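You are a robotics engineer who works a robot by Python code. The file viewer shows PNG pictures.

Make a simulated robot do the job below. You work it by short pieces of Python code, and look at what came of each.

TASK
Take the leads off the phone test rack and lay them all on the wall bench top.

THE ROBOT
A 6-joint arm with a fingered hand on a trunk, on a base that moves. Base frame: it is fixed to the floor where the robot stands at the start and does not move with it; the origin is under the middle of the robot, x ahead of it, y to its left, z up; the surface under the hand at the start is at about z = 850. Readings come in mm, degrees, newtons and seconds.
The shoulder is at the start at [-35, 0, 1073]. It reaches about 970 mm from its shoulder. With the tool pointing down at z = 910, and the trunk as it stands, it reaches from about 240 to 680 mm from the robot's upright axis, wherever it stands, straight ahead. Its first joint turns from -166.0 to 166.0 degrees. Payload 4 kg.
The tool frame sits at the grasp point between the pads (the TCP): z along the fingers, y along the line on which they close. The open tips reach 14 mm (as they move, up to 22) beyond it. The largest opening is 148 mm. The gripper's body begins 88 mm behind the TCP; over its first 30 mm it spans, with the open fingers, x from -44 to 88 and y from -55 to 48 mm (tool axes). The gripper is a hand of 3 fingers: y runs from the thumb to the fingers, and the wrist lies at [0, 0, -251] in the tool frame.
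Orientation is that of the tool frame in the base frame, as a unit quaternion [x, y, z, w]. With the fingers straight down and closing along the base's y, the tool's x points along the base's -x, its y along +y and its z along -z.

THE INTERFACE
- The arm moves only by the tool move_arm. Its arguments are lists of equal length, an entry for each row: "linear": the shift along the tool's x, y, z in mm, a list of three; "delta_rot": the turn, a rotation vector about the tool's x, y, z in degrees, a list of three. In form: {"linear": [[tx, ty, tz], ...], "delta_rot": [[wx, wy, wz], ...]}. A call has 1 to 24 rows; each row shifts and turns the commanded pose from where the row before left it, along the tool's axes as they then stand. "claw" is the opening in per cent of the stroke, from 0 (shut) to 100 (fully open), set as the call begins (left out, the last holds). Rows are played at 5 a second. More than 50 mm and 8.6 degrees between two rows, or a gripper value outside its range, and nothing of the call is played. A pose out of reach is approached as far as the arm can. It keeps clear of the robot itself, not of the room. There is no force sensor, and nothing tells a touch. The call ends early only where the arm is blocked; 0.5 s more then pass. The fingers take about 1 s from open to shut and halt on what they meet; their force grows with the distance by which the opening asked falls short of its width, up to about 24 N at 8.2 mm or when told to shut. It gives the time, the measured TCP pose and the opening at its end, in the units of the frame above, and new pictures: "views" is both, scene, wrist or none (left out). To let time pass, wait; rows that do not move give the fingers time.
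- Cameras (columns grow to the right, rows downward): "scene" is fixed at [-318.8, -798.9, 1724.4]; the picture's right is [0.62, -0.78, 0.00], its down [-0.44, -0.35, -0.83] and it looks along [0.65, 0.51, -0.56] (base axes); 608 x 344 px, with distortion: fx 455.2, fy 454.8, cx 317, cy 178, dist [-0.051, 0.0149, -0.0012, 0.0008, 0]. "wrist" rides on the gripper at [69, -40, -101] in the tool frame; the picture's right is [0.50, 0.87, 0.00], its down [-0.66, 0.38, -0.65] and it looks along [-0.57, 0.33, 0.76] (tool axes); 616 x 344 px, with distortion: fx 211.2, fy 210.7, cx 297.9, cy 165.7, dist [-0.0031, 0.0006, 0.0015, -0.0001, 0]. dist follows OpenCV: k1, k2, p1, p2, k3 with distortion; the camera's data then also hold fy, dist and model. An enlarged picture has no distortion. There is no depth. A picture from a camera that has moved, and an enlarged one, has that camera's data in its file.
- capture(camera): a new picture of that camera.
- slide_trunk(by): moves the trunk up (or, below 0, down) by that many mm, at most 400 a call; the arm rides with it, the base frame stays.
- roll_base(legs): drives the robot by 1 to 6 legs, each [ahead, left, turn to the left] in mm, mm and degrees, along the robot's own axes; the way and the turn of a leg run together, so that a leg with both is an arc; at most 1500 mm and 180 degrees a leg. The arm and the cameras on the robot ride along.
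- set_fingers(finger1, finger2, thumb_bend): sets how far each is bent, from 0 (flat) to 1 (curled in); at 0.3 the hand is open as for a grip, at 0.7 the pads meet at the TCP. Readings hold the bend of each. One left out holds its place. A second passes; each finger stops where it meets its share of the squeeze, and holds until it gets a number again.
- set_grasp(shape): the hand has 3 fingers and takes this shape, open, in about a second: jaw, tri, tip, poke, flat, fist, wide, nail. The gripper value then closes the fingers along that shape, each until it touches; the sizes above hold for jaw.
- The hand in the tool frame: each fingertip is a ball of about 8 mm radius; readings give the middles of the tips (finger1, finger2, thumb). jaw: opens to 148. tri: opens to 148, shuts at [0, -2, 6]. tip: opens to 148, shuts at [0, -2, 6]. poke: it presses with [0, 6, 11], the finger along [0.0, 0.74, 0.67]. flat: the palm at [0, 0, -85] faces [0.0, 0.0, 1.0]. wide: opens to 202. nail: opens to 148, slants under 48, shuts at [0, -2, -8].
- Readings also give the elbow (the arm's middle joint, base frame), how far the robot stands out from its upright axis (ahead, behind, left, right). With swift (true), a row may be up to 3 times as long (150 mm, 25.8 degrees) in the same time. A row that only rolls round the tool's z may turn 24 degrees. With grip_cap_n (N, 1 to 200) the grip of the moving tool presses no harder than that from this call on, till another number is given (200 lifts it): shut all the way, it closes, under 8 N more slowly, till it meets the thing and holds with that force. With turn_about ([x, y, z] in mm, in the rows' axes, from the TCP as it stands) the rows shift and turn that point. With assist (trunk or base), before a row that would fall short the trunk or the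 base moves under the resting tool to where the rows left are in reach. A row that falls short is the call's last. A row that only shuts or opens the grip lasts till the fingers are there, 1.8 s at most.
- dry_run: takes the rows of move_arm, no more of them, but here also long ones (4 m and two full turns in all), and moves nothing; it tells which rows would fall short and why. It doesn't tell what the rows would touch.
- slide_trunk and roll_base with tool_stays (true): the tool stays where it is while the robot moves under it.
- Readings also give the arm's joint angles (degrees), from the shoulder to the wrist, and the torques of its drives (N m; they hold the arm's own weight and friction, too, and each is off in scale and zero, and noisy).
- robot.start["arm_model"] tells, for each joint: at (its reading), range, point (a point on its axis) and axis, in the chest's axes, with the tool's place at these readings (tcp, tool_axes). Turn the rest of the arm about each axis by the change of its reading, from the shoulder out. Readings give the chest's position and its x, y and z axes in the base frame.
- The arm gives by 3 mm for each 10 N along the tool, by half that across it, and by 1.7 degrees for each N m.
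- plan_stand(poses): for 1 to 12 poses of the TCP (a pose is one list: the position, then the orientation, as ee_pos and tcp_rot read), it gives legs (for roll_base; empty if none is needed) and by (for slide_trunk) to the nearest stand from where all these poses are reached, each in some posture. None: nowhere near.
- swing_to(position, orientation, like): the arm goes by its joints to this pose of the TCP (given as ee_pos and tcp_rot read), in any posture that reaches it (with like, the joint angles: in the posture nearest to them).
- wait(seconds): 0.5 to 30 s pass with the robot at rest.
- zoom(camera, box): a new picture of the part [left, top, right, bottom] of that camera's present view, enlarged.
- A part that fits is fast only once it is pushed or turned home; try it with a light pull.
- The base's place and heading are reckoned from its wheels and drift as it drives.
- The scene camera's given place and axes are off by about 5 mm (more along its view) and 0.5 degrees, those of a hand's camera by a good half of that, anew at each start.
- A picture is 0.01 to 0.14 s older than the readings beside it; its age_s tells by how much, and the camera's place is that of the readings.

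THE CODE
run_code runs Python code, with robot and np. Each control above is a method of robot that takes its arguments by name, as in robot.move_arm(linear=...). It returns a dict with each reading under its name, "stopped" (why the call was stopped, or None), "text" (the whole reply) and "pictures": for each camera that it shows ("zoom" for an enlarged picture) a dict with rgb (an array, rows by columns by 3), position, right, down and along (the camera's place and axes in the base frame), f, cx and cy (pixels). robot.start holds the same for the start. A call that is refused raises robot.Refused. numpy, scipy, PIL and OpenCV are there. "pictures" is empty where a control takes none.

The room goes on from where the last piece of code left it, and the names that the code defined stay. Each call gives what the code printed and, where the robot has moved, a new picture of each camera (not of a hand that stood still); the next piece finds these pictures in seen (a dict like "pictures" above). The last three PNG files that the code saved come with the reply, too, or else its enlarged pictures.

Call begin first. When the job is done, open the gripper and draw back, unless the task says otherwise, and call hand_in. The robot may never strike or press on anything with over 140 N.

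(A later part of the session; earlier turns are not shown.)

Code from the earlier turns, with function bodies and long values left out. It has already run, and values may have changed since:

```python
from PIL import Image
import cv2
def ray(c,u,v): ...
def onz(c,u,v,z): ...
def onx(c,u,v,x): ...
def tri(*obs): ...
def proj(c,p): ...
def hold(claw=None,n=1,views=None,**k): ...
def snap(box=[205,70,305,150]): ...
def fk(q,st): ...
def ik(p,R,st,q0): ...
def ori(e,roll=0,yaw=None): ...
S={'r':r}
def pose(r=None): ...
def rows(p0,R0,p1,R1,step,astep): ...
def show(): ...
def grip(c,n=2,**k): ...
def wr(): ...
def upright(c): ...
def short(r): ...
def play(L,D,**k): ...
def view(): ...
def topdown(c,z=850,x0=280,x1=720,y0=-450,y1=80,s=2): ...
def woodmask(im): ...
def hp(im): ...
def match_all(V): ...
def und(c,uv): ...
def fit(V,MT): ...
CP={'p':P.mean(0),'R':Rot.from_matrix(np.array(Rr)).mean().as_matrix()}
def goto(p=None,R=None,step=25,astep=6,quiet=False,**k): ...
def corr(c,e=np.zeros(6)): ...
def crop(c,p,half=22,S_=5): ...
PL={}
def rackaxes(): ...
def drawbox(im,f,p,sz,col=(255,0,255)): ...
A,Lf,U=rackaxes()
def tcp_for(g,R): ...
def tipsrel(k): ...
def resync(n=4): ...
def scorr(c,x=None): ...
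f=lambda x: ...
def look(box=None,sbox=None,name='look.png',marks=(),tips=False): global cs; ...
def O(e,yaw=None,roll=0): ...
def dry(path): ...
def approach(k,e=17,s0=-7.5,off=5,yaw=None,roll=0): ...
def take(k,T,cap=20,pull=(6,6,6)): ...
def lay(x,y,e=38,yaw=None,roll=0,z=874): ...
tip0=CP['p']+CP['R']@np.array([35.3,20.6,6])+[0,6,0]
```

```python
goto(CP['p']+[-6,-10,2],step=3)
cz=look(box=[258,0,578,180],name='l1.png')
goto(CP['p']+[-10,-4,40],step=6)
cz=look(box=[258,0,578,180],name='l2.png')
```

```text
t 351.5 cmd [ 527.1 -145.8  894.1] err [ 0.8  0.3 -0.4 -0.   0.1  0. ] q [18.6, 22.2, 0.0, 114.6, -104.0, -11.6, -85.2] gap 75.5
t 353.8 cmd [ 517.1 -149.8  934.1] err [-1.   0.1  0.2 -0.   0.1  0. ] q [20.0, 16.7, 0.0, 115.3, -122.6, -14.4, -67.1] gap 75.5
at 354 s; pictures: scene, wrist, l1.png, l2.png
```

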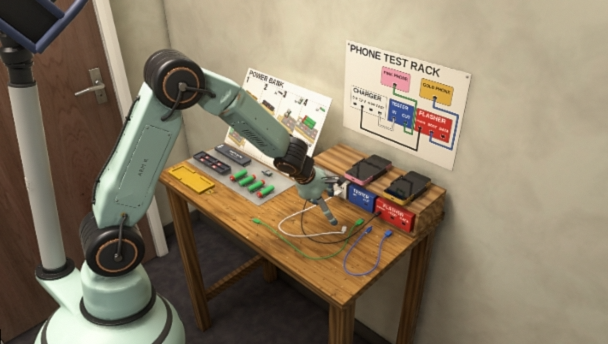

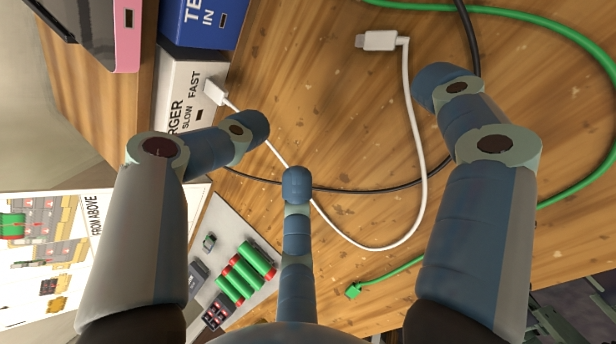

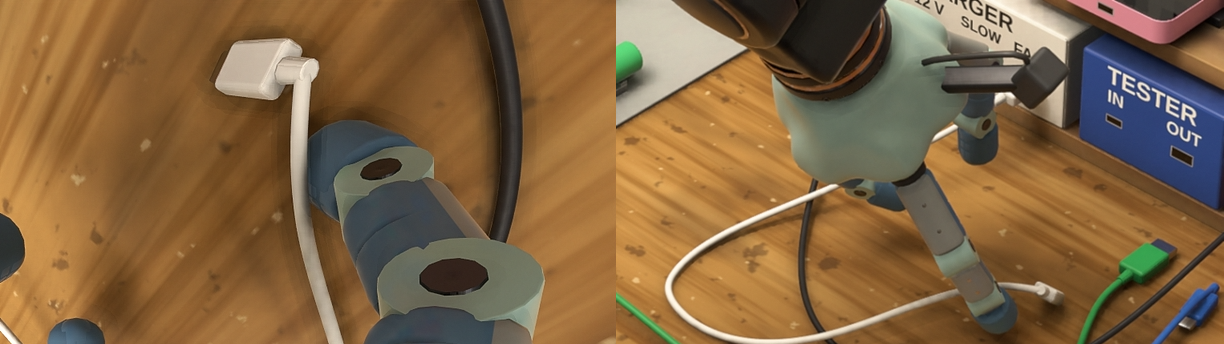

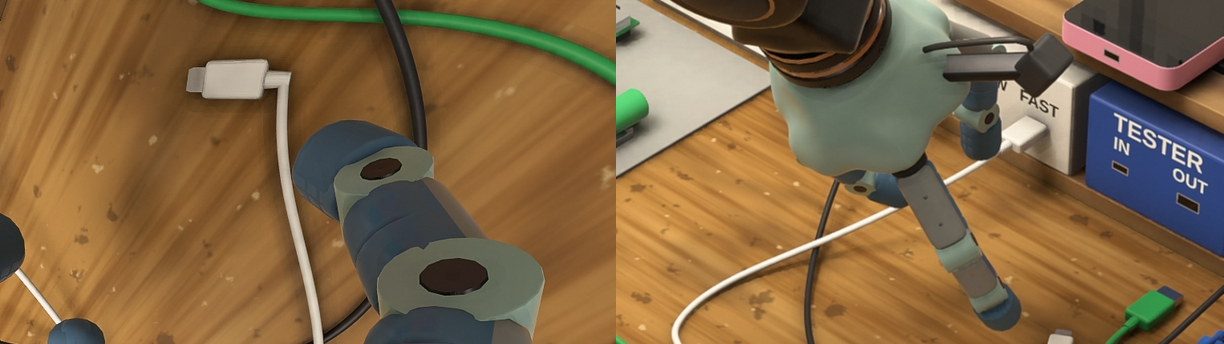

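```python
goto([530,-130,960],O(40,-1,4),step=8,astep=2.5)
grip(20,3);print(S['r']['shape'],S['r']['bend'])
T,R=approach('whF',e=16,off=5,yaw=-1,roll=4)
cz=look(name='l1.png',marks=['whF','bk12']);tipsrel('whF')
```

```text
t 356.3 cmd [ 530. -130.  960.] err [-1.7 -0.9  0.6  0.1  0.4 -0. ] q [19.5, 14.4, 0.0, 125.7, -42.9, -23.9, -145.3] gap 75.5
claw 20 gap 29.6 tips [[20.2, 11.1, 6.5], [-18.9, 10.8, 6.0], [0.3, -22.3, 6.0]] p [528.4, -131.1, 960.4]
jaw [0.62, 0.63, 0.62]
t 360.2 cmd [ 585.8 -115.2  928. ] err [-0.6  1.  -0.1  0.2  0.1 -0. ] q [16.0, 32.7, 0.0, 124.7, -17.1, -61.9, -169.2] gap 29.6
t 361.4 cmd [ 589.8 -115.4  903. ] err [-0.9 -1.3 -0.2  0.1 -0.1  0. ] q [15.8, 36.7, 0.0, 122.9, -16.6, -64.0, -170.0] gap 29.6
t 362.9 cmd [ 603.8 -116.3  886. ] err [-1.1  0.3  0.2  0.2 -0.1 -0. ] q [15.2, 40.1, 0.0, 119.4, -16.0, -63.8, -170.1] gap 29.6
tips rel plug (along,left,up): [[-25.0, -19.2, -13.9], [-26.4, 19.7, -10.7], [-16.6, -1.4, 19.7]]
at 363 s; pictures: scene, wrist, l1.png
```

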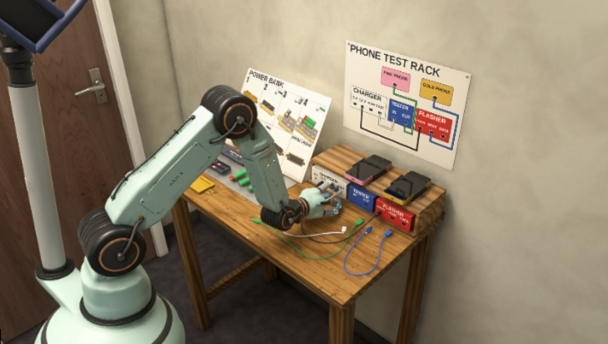

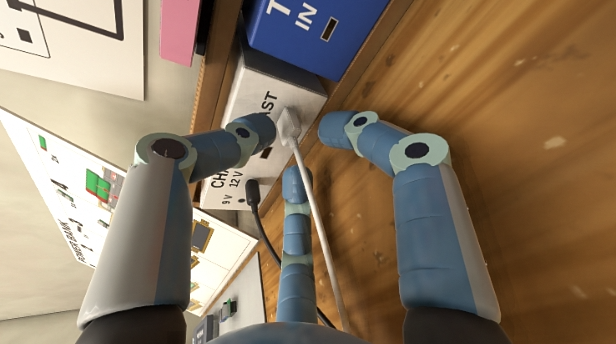

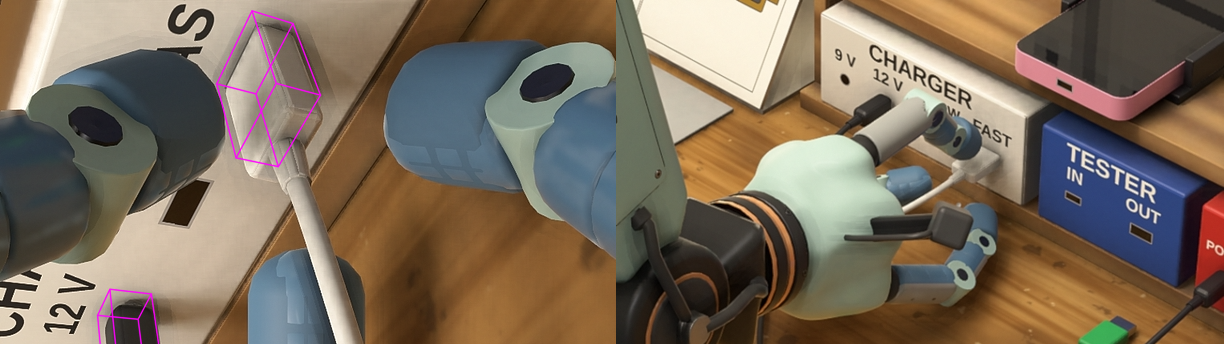

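```python
cz=take('whF',T+1.0*Lf-0.3*U,cap=19,pull=(6,6,6))
```

```text
t 364.4 cmd [ 611.8 -115.8  882.7] err [-1.4  0.6 -1.5  0.2  0.2  0.1] q [14.9, 41.0, 0.0, 117.9, -15.6, -63.2, -170.1] gap 29.6
t 365.4 cmd [ 617.8 -116.1  882.7] err [-0.6  0.   0.8  0.2  0.2  0.1] q [14.8, 41.1, 0.0, 116.8, -15.7, -62.2, -169.8] gap 29.6
tips rel plug (along,left,up): [[-10.2, -18.4, -16.7], [-11.6, 20.5, -13.5], [-1.8, -0.6, 16.9]]
claw 0 gap 11.0 tips [[7.4, 6.0, 6.0], [-8.5, 4.6, 5.2], [-0.7, -15.2, 6.3]] p [617.5, -116.2, 883.7]
tips rel plug (along,left,up): [[-9.3, -6.1, -10.5], [-10.1, 9.6, -7.9], [-3.3, 0.7, 10.3]]
claw 0 gap 10.6 tips [[5.8, 4.2, 4.2], [-7.3, 4.7, 4.1], [-0.2, -14.3, 4.9]] p [619.6, -116.7, 882.6]
tips rel plug (along,left,up): [[-8.5, -5.1, -9.3], [-9.0, 8.0, -8.8], [-2.7, -0.2, 8.7]]
t 370.0 cmd [ 611.8 -115.8  882.7] err [3.6 0.1 1.3 0.1 0.1 0. ] q [14.8, 40.9, 0.0, 117.4, -15.7, -62.8, -169.9] gap 10.6
tips rel plug (along,left,up): [[-12.6, -4.2, -6.7], [-13.3, 8.1, -6.3], [-6.4, 0.3, 10.3]]
t 371.5 cmd [ 605.8 -115.4  882.7] err [ 0.3 -0.2  1.   0.1  0.1 -0.1] q [15.2, 40.4, 0.0, 119.1, -15.9, -63.8, -170.1] gap 10.4
tips rel plug (along,left,up): [[-21.3, -5.0, -7.4], [-22.4, 7.2, -6.3], [-15.4, -0.3, 9.9]]
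t 373.0 cmd [ 599.8 -115.   882.7] err [-1.1  1.1 -0.3  0.1  0.1 -0.1] q [15.3, 40.2, 0.0, 120.2, -15.9, -64.7, -170.4] gap 10.1
tips rel plug (along,left,up): [[-28.8, -3.8, -8.7], [-30.1, 9.3, -8.1], [-23.0, 0.7, 9.1]]
at 373 s; pictures: scene, wrist, l1.png, l2.png
```

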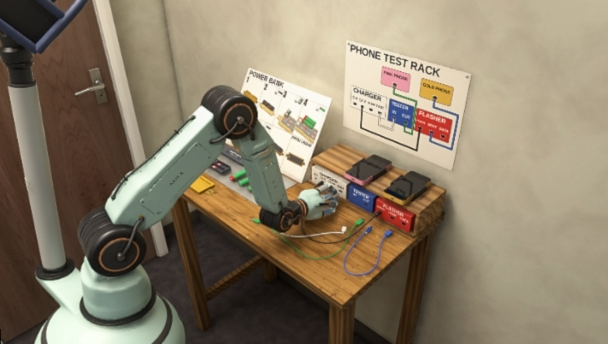

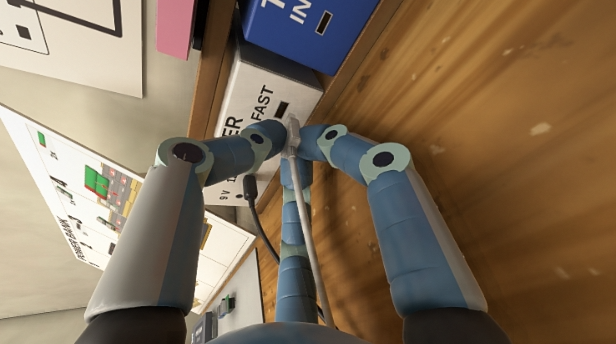

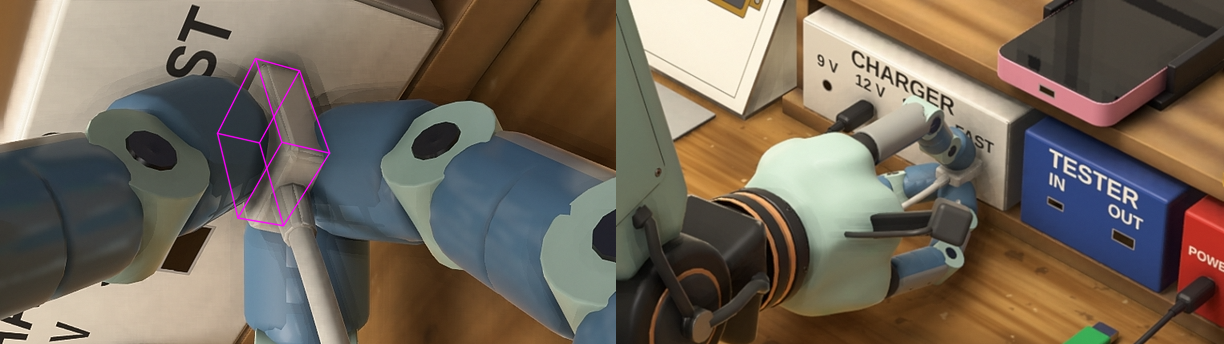

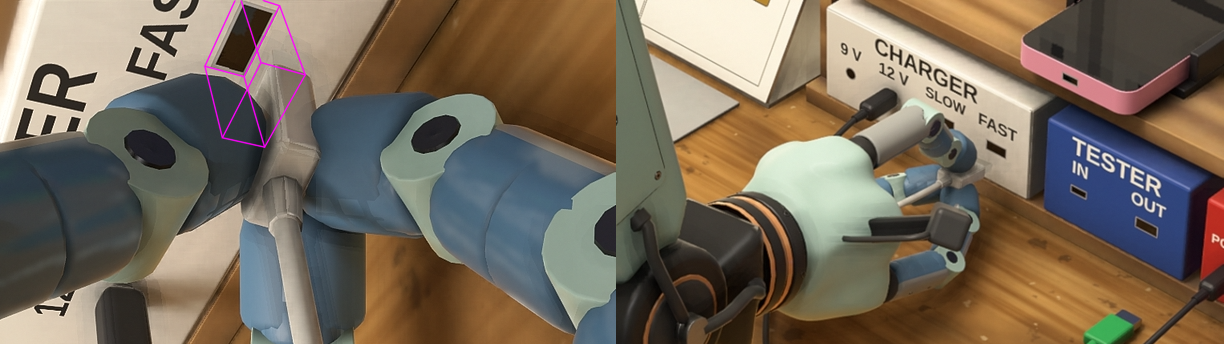

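```python
lay(562,-122,yaw=-1,roll=4)
goto(CP['p']+20*U-3*Lf,step=4)
goto(CP['p']+[-10,0,60],step=10)
```

```text
t 375.6 cmd [ 570. -122.  884.] err [-1.3 -0.3  0.6  0.   0.3  0.1] q [17.0, 32.5, 0.0, 124.0, -20.3, -49.5, -167.3] gap 10.1
t 377.1 cmd [ 562. -122.  874.] err [-0.7  0.1  2.1  0.1  0.2 -0.1] q [16.5, 29.1, 0.0, 121.6, -25.2, -33.8, -162.0] gap 10.1
claw 13 gap 15.3 tips [[10.9, 5.8, 5.0], [-10.3, 7.4, 5.0], [-0.5, -16.6, 5.8]] p [561.4, -122.0, 876.3]
t 379.6 cmd [ 562. -122.  877.] err [-0.9  0.9  0.1  0.1  0.2 -0.1] q [16.5, 28.7, 0.0, 121.8, -25.3, -33.6, -161.9] gap 15.3
claw 22 gap 32.0 tips [[21.7, 11.5, 5.6], [-19.9, 12.1, 5.8], [0.0, -24.1, 5.4]] p [561.2, -121.3, 877.1]
t 382.7 cmd [ 561.8 -125.   897. ] err [-0.1  0.4  1.2  0.1  0.2 -0.1] q [17.0, 25.9, 0.0, 121.8, -28.1, -31.2, -159.1] gap 32.1
t 384.6 cmd [ 551.8 -125.   957. ] err [-1.7 -0.1 -0.6  0.1  0.2 -0.1] q [17.9, 17.0, 0.0, 123.4, -37.0, -25.3, -149.9] gap 32.1
at 385 s; pictures: scene, wrist, l1.png, l2.png
```

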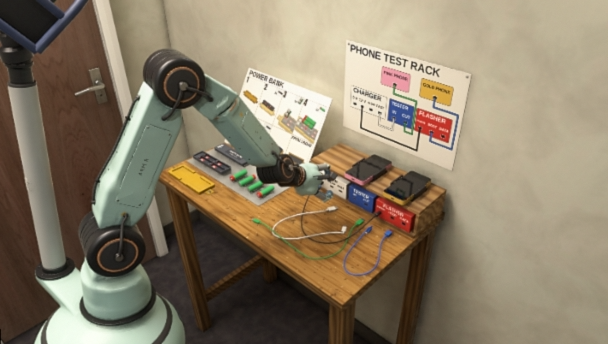

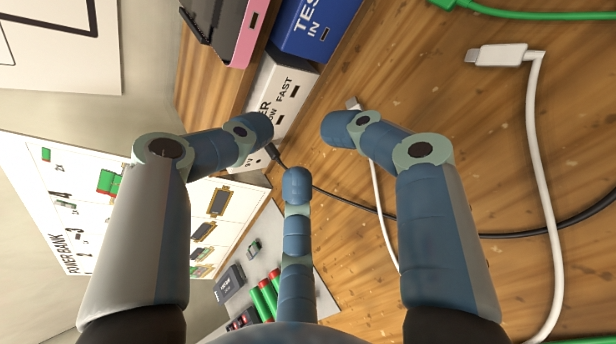

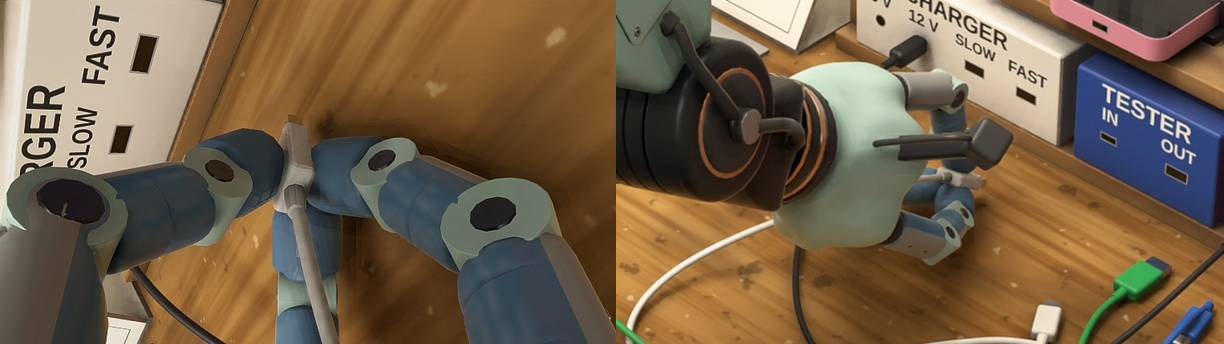

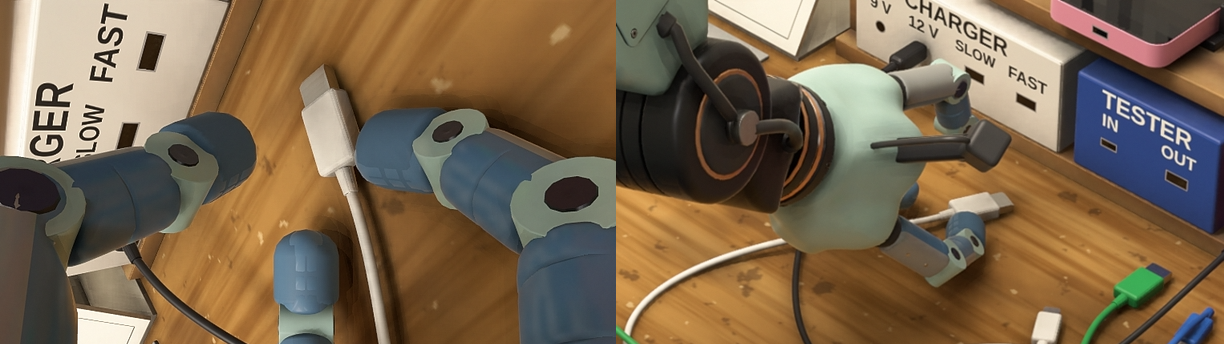

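```python
def mapview(name='map.png',s=2):
    z=scorr(robot.zoom(camera='scene',box=[215,165,435,315])['pictures']['zoom'])
    im=topdown(z,z=853,x0=280,x1=680,y0=-430,y1=120,s=s)[0].copy()
    for x in range(300,681,50):
        cv2.line(im,(0,(680-x)*s),(12,(680-x)*s),(255,255,0),1);cv2.putText(im,str(x),(14,(680-x)*s+4),0,.45,(255,255,0),1)
        for y in range(-400,101,50): cv2.drawMarker(im,((120-y)*s,(680-x)*s),(255,255,0),cv2.MARKER_CROSS,6,1)
    for y in range(-400,101,50): cv2.putText(im,str(y),((120-y)*s-14,14),0,.45,(255,255,0),1)
    Image.fromarray(im).save(name)
goto([545,-120,1020],O(35,-1,4),step=15)
mapview()
```

```text
t 386.0 cmd [ 545. -120. 1020.] err [ 0.1  1.1  2.2  0.1  0.4 -0.1] q [18.2, 8.8, 0.0, 124.3, -44.5, -22.4, -141.2] gap 32.1
at 386 s; pictures: scene, wrist, map.png
```

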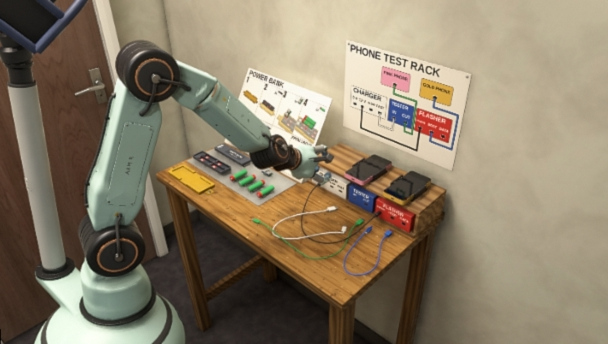

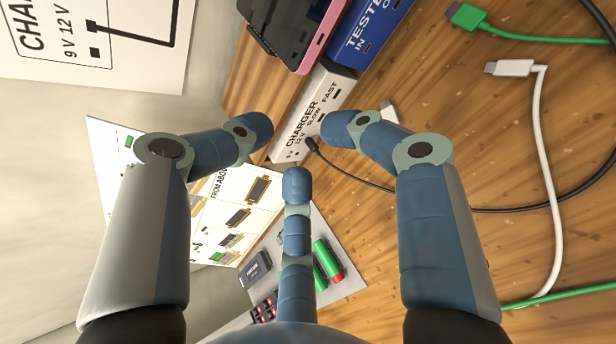

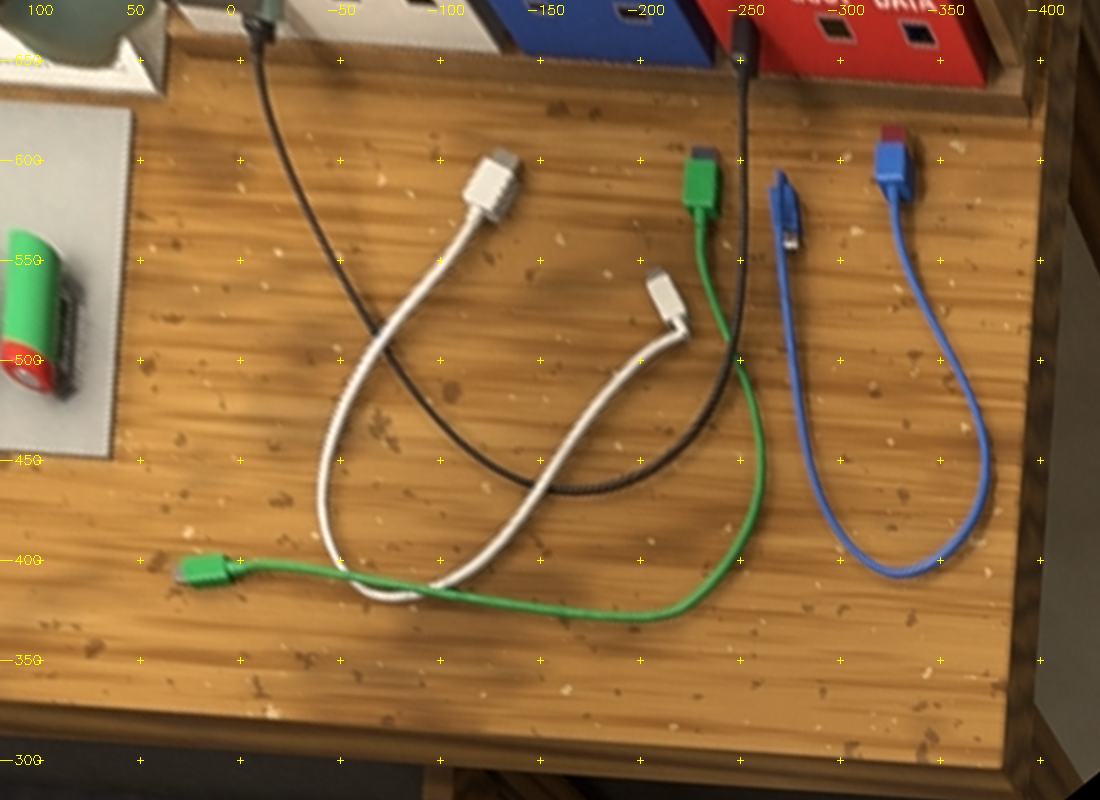

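```python
goto([545,-265,980],O(28),step=15)
grip(18,3)
T,R=approach('bkP',e=22,s0=-8,off=5)
cz=look(name='l1.png',marks=['bkP']);tipsrel('bkP')
```

```text
t 388.7 cmd [ 545. -265.  980.] err [-1.3 -0.2  0.6  0.5  0.1  0.2] q [36.0, 23.1, 0.0, 117.5, -51.5, -41.5, -147.4] gap 32.1
claw 18 gap 25.9 tips [[19.3, 10.7, 6.1], [-19.0, 10.9, 6.2], [0.4, -21.9, 5.9]] p [543.8, -265.5, 980.6]
t 391.3 cmd [ 574.9 -271.6  928.8] err [-0.2  0.8  0.1 -0.   0.3 -0.1] q [34.0, 34.2, 0.0, 113.5, -39.9, -50.6, -158.9] gap 25.9
t 392.5 cmd [ 578.9 -271.8  903.8] err [-0.6 -0.6  0.2 -0.   0.3 -0.1] q [33.4, 37.9, 0.0, 112.1, -38.0, -52.2, -161.0] gap 25.9
t 394.2 cmd [ 592.9 -272.7  886.8] err [-0.8  0.5  0.8 -0.1  0.2 -0.2] q [32.5, 40.8, 0.0, 109.2, -36.9, -52.0, -161.5] gap 25.9
tips rel plug (along,left,up): [[-26.9, -18.9, -11.1], [-26.7, 19.4, -11.4], [-14.7, 0.0, 19.1]]
at 395 s; pictures: scene, wrist, l1.png
```

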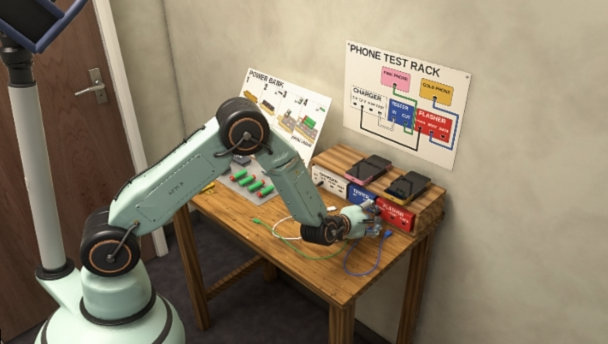

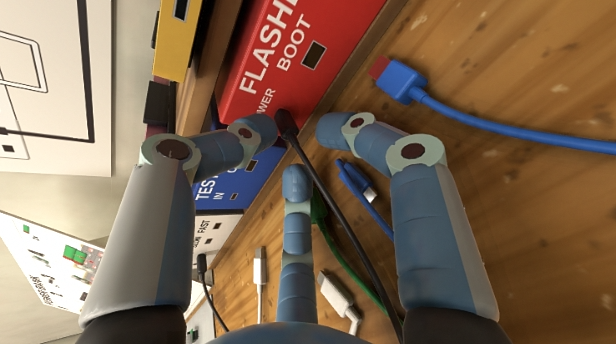

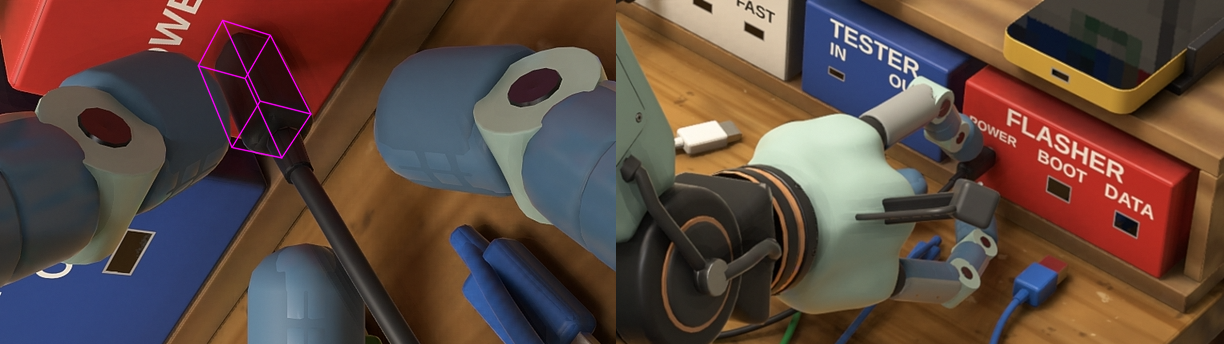

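```python
goto(T-6*A-0.5*U,step=3);goto(T-0.8*U,step=2);tipsrel('bkP')
grip(0,5,grip_cap_n=5);tipsrel('bkP')
grip(0,2,grip_cap_n=14);tipsrel('bkP')
look(name='l1.png',marks=['bkP'])
for d in (5,4,4):
    goto(CP['p']-d*A,step=1.2);tipsrel('bkP')
cz=look(name='l2.png',marks=['bkP'])
```

```text
t 395.6 cmd [ 600.9 -273.2  883.3] err [-1.6  1.1  1.9 -0.1  0.3 -0.3] q [32.0, 41.8, 0.0, 107.5, -36.7, -51.2, -161.2] gap 25.9
t 396.7 cmd [ 606.9 -273.5  883. ] err [-1.2  0.6  0.6 -0.1  0.3 -0.3] q [31.7, 42.1, 0.0, 106.5, -36.6, -50.6, -160.9] gap 25.9
tips rel plug (along,left,up): [[-13.3, -18.8, -15.1], [-13.1, 19.5, -15.4], [-1.0, 0.1, 15.1]]
claw 0 gap 13.7 tips [[10.0, 5.9, 6.0], [-10.6, 5.6, 5.4], [0.2, -17.0, 6.3]] p [606.2, -273.2, 883.8]
tips rel plug (along,left,up): [[-11.0, -9.7, -10.5], [-11.4, 10.9, -10.0], [-2.0, 0.1, 10.6]]
claw 0 gap 12.8 tips [[10.2, 4.5, 6.1], [-10.7, 5.4, 4.4], [-0.2, -16.3, 5.0]] p [604.8, -273.4, 885.4]
tips rel plug (along,left,up): [[-11.7, -10.2, -7.6], [-13.6, 10.7, -7.8], [-4.9, 0.2, 12.0]]
t 400.8 cmd [ 601.9 -273.2  883. ] err [ 1.9 -0.8 -0.1 -0.2  0.  -0.2] q [31.8, 42.1, 0.0, 106.8, -36.5, -51.1, -161.1] gap 12.1
tips rel plug (along,left,up): [[-12.8, -11.1, -9.9], [-13.6, 8.0, -9.0], [-5.3, -0.3, 8.6]]
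t 402.6 cmd [ 597.9 -273.   883. ] err [-2.4  0.6  0.4 -0.2  0.3 -0.1] q [32.2, 41.6, 0.0, 108.1, -36.7, -51.6, -161.5] gap 12.4
tips rel plug (along,left,up): [[-21.0, -9.2, -9.1], [-22.0, 9.1, -8.5], [-13.6, 0.7, 9.0]]
t 404.5 cmd [ 593.9 -272.7  883. ] err [-0.   0.8  1.  -0.2  0.3 -0.1] q [32.4, 41.5, 0.0, 108.7, -36.7, -52.1, -161.7] gap 12.4
tips rel plug (along,left,up): [[-22.6, -8.8, -8.5], [-23.6, 9.5, -7.9], [-15.2, 1.2, 9.6]]
at 405 s; pictures: scene, wrist, l1.png, l2.png
```

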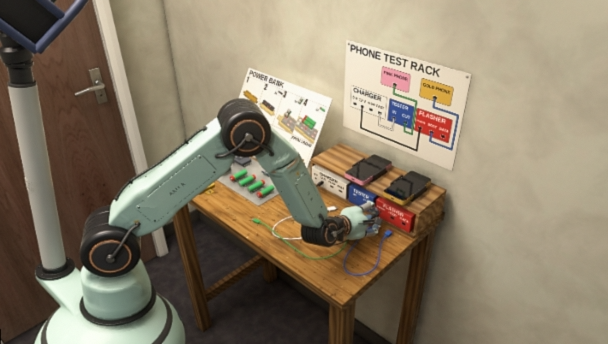

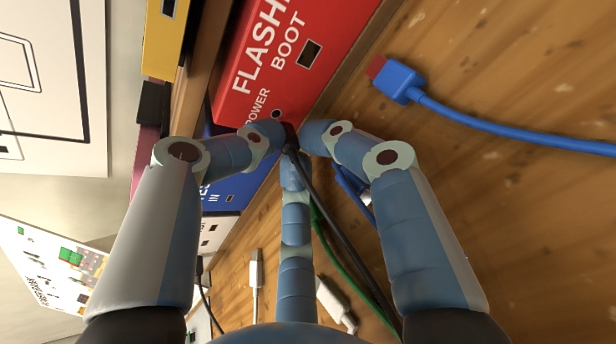

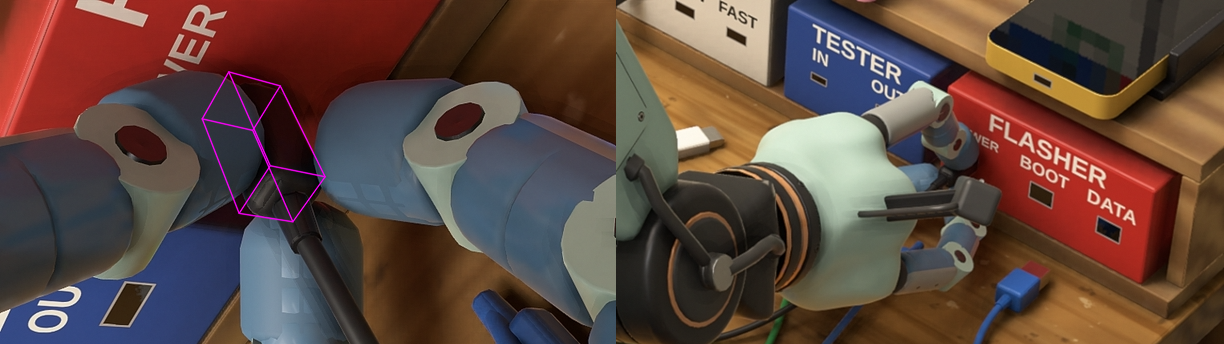

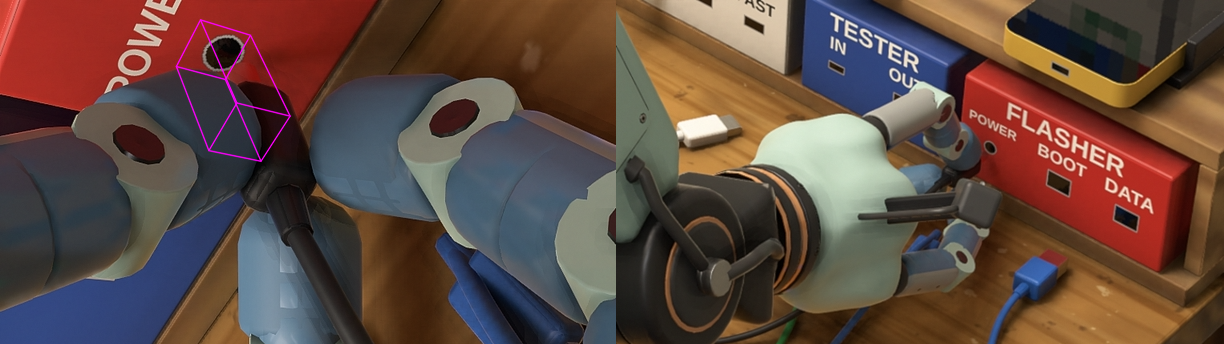

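```python
goto([575,-264,886],O(27),step=4,astep=2.5,grip_cap_n=10)
goto([552,-254,882],O(34),step=4,astep=2.5)
goto([548,-254,876.5],O(38),step=3,astep=2.5)
look(box=[178,60,458,220],name='l1.png')
grip(13,3);goto(CP['p']+3*U,step=3);grip(19,2)
cz=look(box=[178,60,458,220],name='l2.png')
```

```text
t 406.7 cmd [ 575. -264.  886.] err [-0.3  0.   1.  -0.1  0.1  0. ] q [32.6, 37.6, 0.0, 112.2, -39.5, -47.4, -159.9] gap 12.6
t 408.5 cmd [ 552. -254.  882.] err [-0.9 -0.2  0.9  0.1  0.   0.1] q [32.3, 33.7, 0.0, 115.1, -43.6, -40.2, -156.2] gap 12.7
t 409.3 cmd [ 548.  -254.   876.5] err [-1.5 -0.8  1.7  0.1 -0.1  0.1] q [32.2, 33.0, 0.0, 114.3, -47.6, -35.6, -152.1] gap 12.6
claw 13 gap 19.0 tips [[16.2, 7.0, 5.8], [-15.6, 8.3, 5.0], [0.5, -16.7, 6.4]] p [546.5, -254.8, 878.3]
t 411.7 cmd [ 548.  -254.   879.5] err [-2.7  1.1  0.4  0.1 -0.1  0.1] q [32.2, 32.6, 0.0, 114.3, -48.0, -35.4, -151.7] gap 20.0
claw 19 gap 29.4 tips [[19.0, 10.6, 5.1], [-19.2, 10.4, 5.9], [0.1, -22.3, 6.0]] p [545.5, -252.9, 880.0]
at 413 s; pictures: scene, wrist, l1.png, l2.png
```

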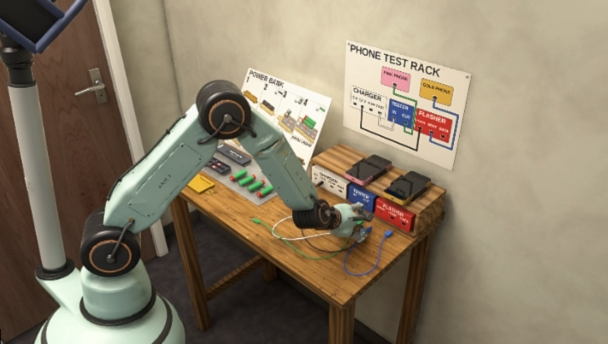

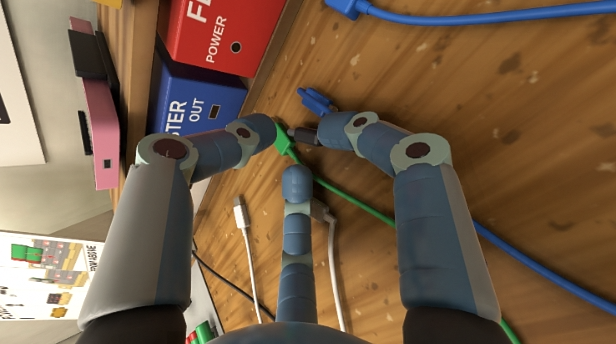

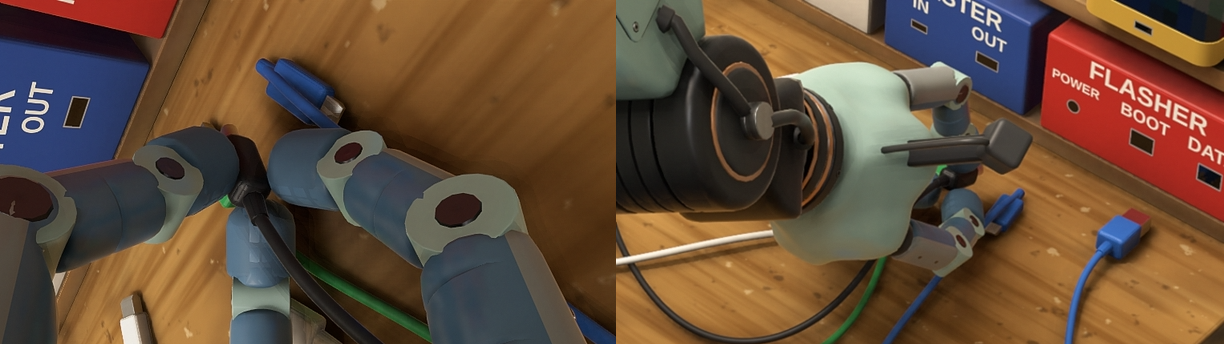

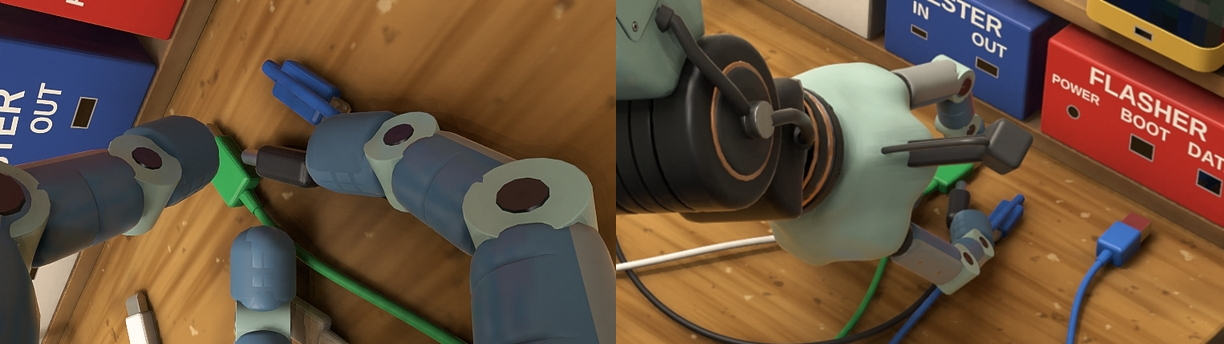

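```python
goto(CP['p']+20*U,step=4)
goto(CP['p']+[-5,0,60],step=10)
resync(6)
goto([550,-120,970],O(30,-1,6),step=15,astep=3)
goto([560,-42,960],O(26,-1,9),step=15,astep=3)
grip(18,3)
PL['bk12']=np.array([636.5,-42.4,886.2])
T,R=approach('bk12',e=22,s0=-8,off=5,yaw=-1,roll=9)
cz=look(name='l1.png',marks=['bk12']);tipsrel('bk12')
```

```text
t 414.6 cmd [ 548.  -254.   899.5] err [-1.5  1.1  0.5  0.1 -0.1  0.1] q [32.5, 30.0, 0.0, 114.4, -51.1, -33.9, -148.2] gap 29.4
t 416.4 cmd [ 543.  -254.   959.5] err [-1.9  0.2  0.5 -0.1  0.1 -0.1] q [33.3, 22.2, 0.0, 114.9, -62.3, -29.9, -136.1] gap 29.4
resync [-1.5  0.2  0.8  0.  -0.   0.1]
t 418.6 cmd [ 550. -120.  970.] err [ 1.4  0.7  0.6  0.1  0.2 -0. ] q [17.7, 17.3, 0.0, 127.4, -27.0, -36.5, -157.5] gap 29.4
t 420.3 cmd [560. -42. 960.] err [ 1.1  1.3  0.9  0.1  0.5 -0. ] q [5.8, 19.2, 0.0, 130.3, -7.0, -42.9, -167.0] gap 29.6
claw 18 gap 25.0 tips [[17.1, 10.7, 6.0], [-17.4, 10.3, 6.0], [0.1, -20.4, 6.5]] p [561.4, -40.8, 960.5]
t 422.3 cmd [591.  -39.9 928.4] err [0.5 0.4 0.1 0.  0.1 0.1] q [5.1, 28.6, 0.0, 125.4, -5.3, -51.7, -168.5] gap 25.0
t 423.5 cmd [595.  -40.1 903.4] err [ 1.3  2.3 -0.7 -0.1 -0.   0.1] q [4.9, 32.7, 0.0, 123.8, -4.8, -54.3, -168.9] gap 25.0
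t 425.0 cmd [609.  -41.  886.4] err [ 0.9  0.8 -0.5  0.   0.1  0.1] q [5.0, 36.1, 0.0, 120.5, -5.0, -54.3, -168.8] gap 25.0
tips rel plug (along,left,up): [[-25.6, -15.8, -14.8], [-25.0, 19.4, -9.1], [-13.2, -2.1, 16.3]]
at 426 s; pictures: scene, wrist, l1.png
```

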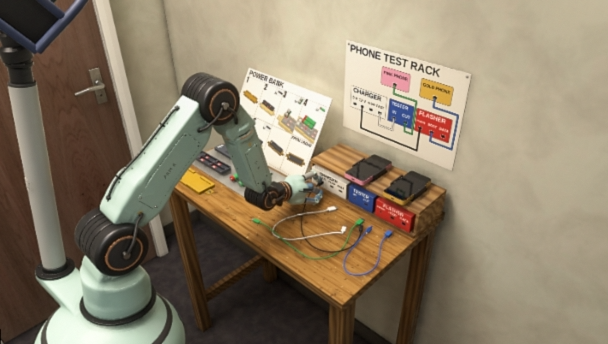

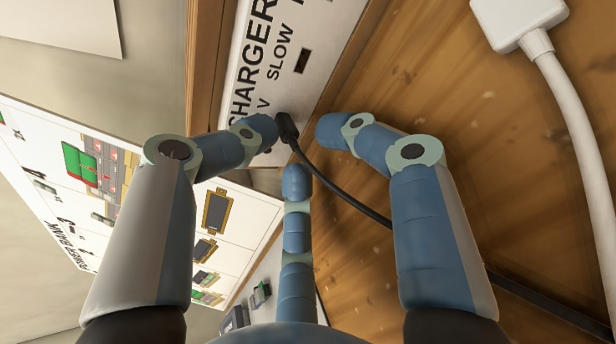

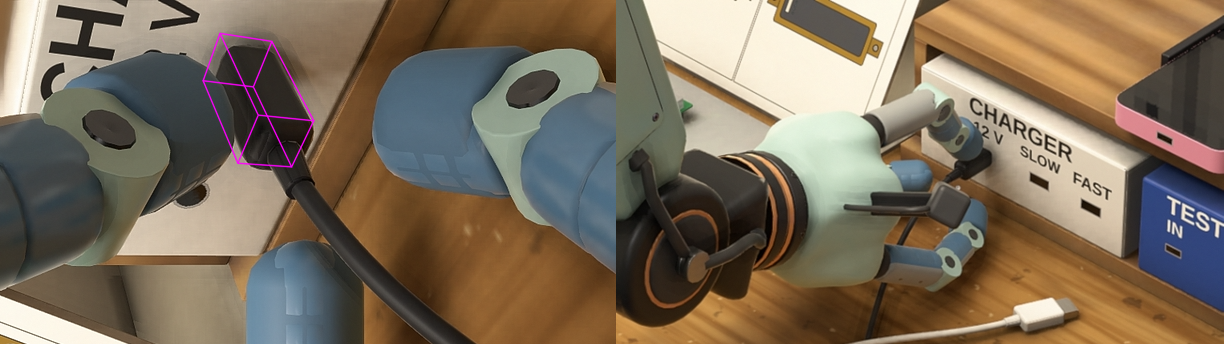

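```python
grip(21,2)
T2=T-1.2*A
goto(T2-6*A,step=3);goto(T2,step=2);tipsrel('bk12')
grip(0,5,grip_cap_n=5);tipsrel('bk12')
grip(0,2,grip_cap_n=14);tipsrel('bk12')
look(name='l1.png',marks=['bk12'])
for d in (5,4,5):
    goto(CP['p']-d*A,step=1.2);tipsrel('bk12')
cz=look(name='l2.png',marks=['bk12'])
```

```text
claw 21 gap 29.9 tips [[19.4, 12.2, 5.4], [-20.1, 11.3, 6.0], [0.5, -23.8, 6.5]] p [609.8, -40.2, 886.3]
t 427.4 cmd [615.8 -41.4 883.4] err [ 0.9  0.9 -0.3 -0.1 -0.   0.1] q [5.0, 36.9, 0.0, 119.0, -5.0, -53.7, -168.8] gap 29.9
t 428.3 cmd [621.8 -41.7 883.4] err [ 0.8 -0.3  1.1 -0.1 -0.   0.1] q [5.0, 37.3, 0.0, 117.9, -5.1, -53.0, -168.7] gap 30.3
tips rel plug (along,left,up): [[-13.7, -17.7, -17.7], [-12.3, 21.2, -11.4], [0.7, -3.4, 17.2]]
claw 0 gap 12.2 tips [[8.2, 5.7, 5.5], [-7.5, 4.9, 6.7], [0.0, -18.4, 5.5]] p [624.0, -42.4, 884.2]
tips rel plug (along,left,up): [[-9.6, -7.9, -10.5], [-8.0, 7.6, -7.9], [-0.5, -3.1, 12.8]]
claw 0 gap 11.7 tips [[6.7, 5.1, 4.3], [-7.3, 4.1, 5.2], [0.0, -18.4, 5.5]] p [624.2, -42.4, 884.3]
tips rel plug (along,left,up): [[-10.3, -6.5, -9.1], [-8.9, 7.3, -6.5], [-0.3, -3.1, 12.9]]
t 432.7 cmd [616.8 -41.4 883.4] err [ 5.3  0.3 -0.3  0.  -0.1  0.3] q [5.1, 37.1, 0.0, 118.2, -5.2, -53.4, -168.7] gap 11.6
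tips rel plug (along,left,up): [[-11.5, -6.6, -9.1], [-11.7, 6.9, -7.2], [-2.5, -1.9, 11.7]]
t 433.9 cmd [612.8 -41.2 883.4] err [-0.1 -0.1 -0.2 -0.  -0.1  0.2] q [5.0, 36.8, 0.0, 119.7, -5.0, -54.2, -168.8] gap 12.2
tips rel plug (along,left,up): [[-20.5, -7.3, -8.5], [-20.9, 4.8, -4.4], [-12.7, -2.8, 11.6]]
t 435.5 cmd [607.8 -40.9 883.4] err [ 0.8  0.5  0.5 -0.  -0.1  0.1] q [4.9, 36.4, 0.0, 120.6, -4.9, -54.8, -168.9] gap 12.0
tips rel plug (along,left,up): [[-24.9, -7.0, -9.1], [-25.7, 7.2, -5.6], [-17.1, -1.7, 10.8]]
at 436 s; pictures: scene, wrist, l1.png, l2.png
```

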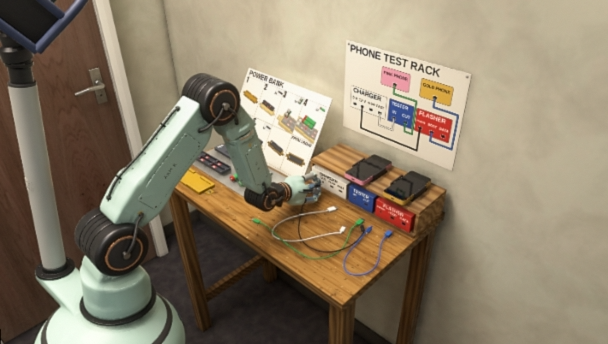

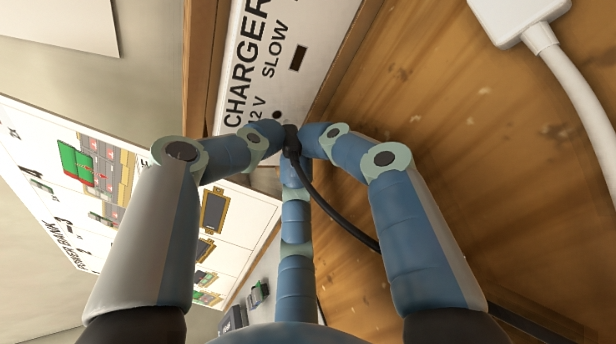

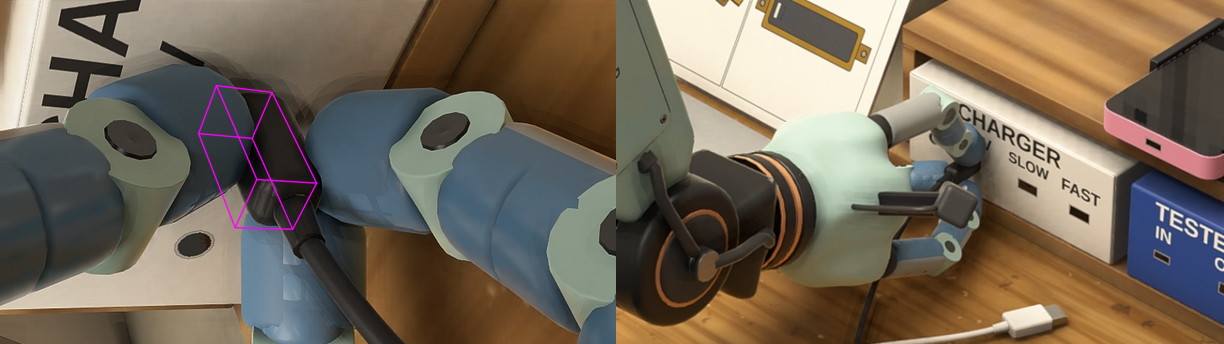

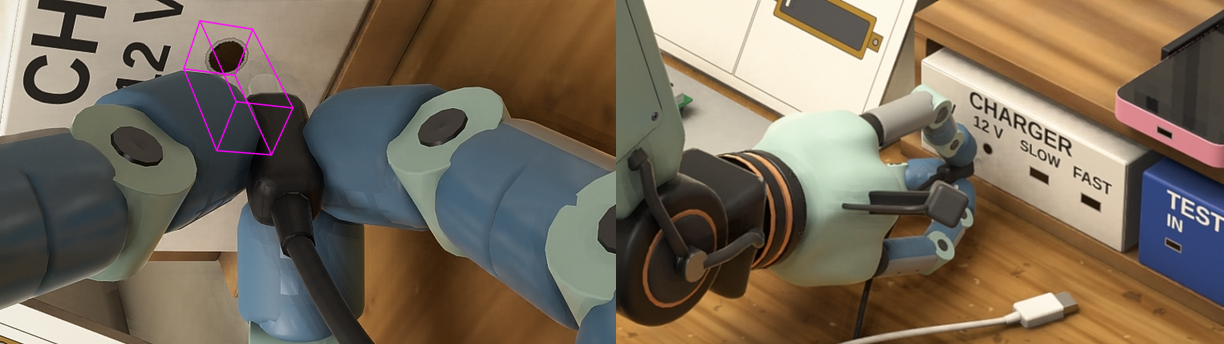

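```python
goto([592,-32,884],O(27,5,7),step=4,astep=2.5,grip_cap_n=10)
goto([570,-14,882],O(34,15,2),step=4,astep=2.5)
goto([568,-12,874],O(38,18,0),step=3,astep=2.5)
look(box=[178,60,458,220],name='l1.png')
grip(13,3);goto(CP['p']+3*U,step=3);grip(21,2)
cz=look(box=[178,60,458,220],name='l2.png')
```

```text
t 437.4 cmd [592. -32. 884.] err [ 0.5  0.3  0.2  0.3 -0.1 -0. ] q [7.1, 33.0, 0.0, 122.3, -15.0, -48.7, -167.1] gap 11.9
t 439.4 cmd [570. -14. 882.] err [ 0.2 -0.1  0.2  0.1 -0.2  0. ] q [9.5, 29.5, 0.0, 122.7, -33.1, -40.9, -164.5] gap 11.8
t 440.4 cmd [568. -12. 874.] err [ 0.   0.  -0.4  0.  -0.1 -0.2] q [9.9, 29.6, 0.0, 120.6, -40.7, -36.2, -161.7] gap 11.8
claw 13 gap 17.2 tips [[10.9, 6.2, 6.0], [-9.2, 5.2, 5.0], [-0.3, -19.8, 5.3]] p [567.9, -12.1, 873.7]
t 442.7 cmd [568. -12. 877.] err [ 1.5  0.5  0.   0.1 -0.1 -0.1] q [9.9, 29.2, 0.0, 120.6, -41.0, -35.8, -161.3] gap 17.2
claw 21 gap 32.2 tips [[19.8, 12.4, 5.6], [-19.4, 10.5, 6.3], [0.0, -23.9, 6.1]] p [569.7, -11.5, 877.2]
at 444 s; pictures: scene, wrist, l1.png, l2.png
```

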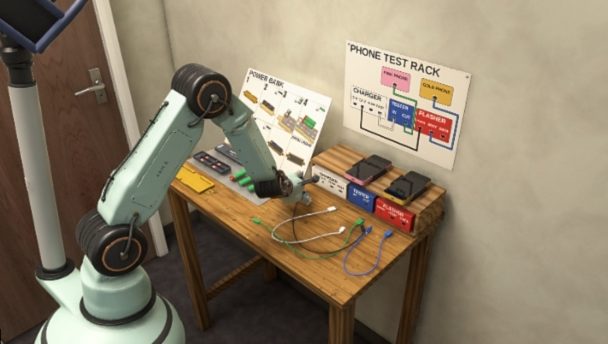

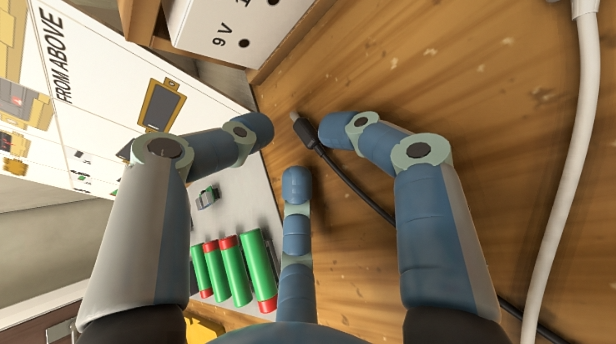

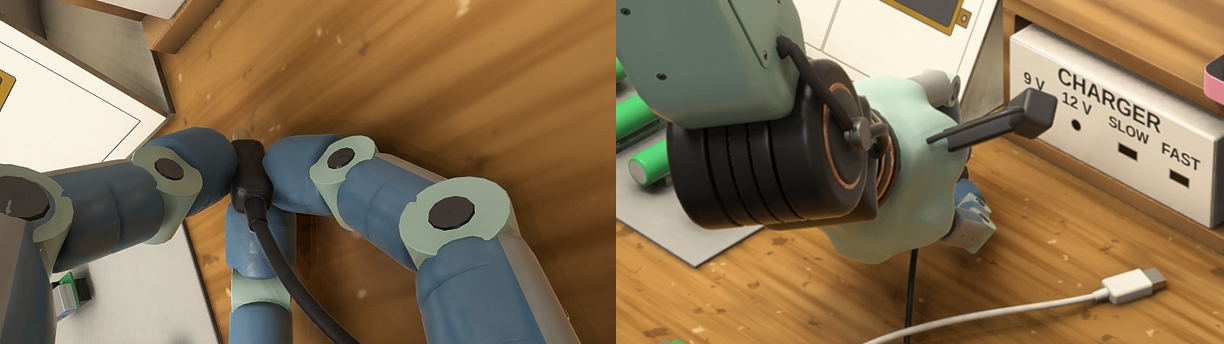

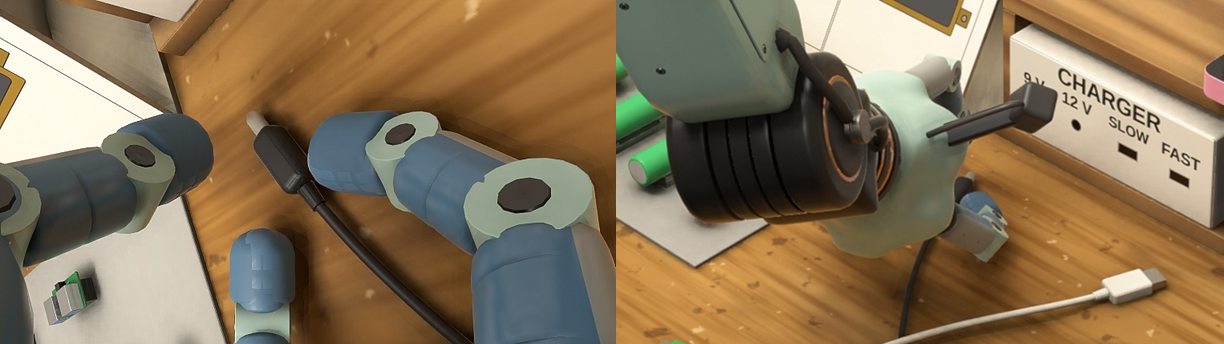

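```python
goto(CP['p']+25*U,step=5)
goto([520,-20,1000],O(40,18,0),step=12)
goto([470,-10,1090],O(45,18,0),step=15)
grip(100,3)
robot.wait(seconds=2)
mapview()
z=robot.zoom(camera='scene',box=[280,140,460,290]);Image.fromarray(z['pictures']['zoom']['rgb']).resize((1216,692),Image.BICUBIC).save('fin.png')
```

```text
t 445.3 cmd [568. -12. 902.] err [ 1.9 -0.5 -0.3  0.1 -0.2 -0.2] q [10.0, 25.8, 0.0, 120.9, -44.1, -33.6, -157.6] gap 32.2
t 447.8 cmd [ 520.  -20. 1000.] err [ 1.7 -0.6  0.9  0.1 -0.1 -0.2] q [12.6, 7.8, 0.0, 126.7, -67.9, -26.4, -133.2] gap 32.2
t 449.7 cmd [ 470.  -10. 1090.] err [ 1.9 -1.6 -0.3  0.  -0.2  0.2] q [12.4, -8.2, 0.0, 126.0, -114.9, -25.2, -83.8] gap 32.2
claw 100 gap 147.7 tips [[71.2, 40.9, 6.2], [-71.0, 41.3, 5.9], [0.0, -81.5, 5.4]] p [471.8, -11.6, 1089.6]
at 454 s; pictures: scene, wrist, map.png, fin.png
```

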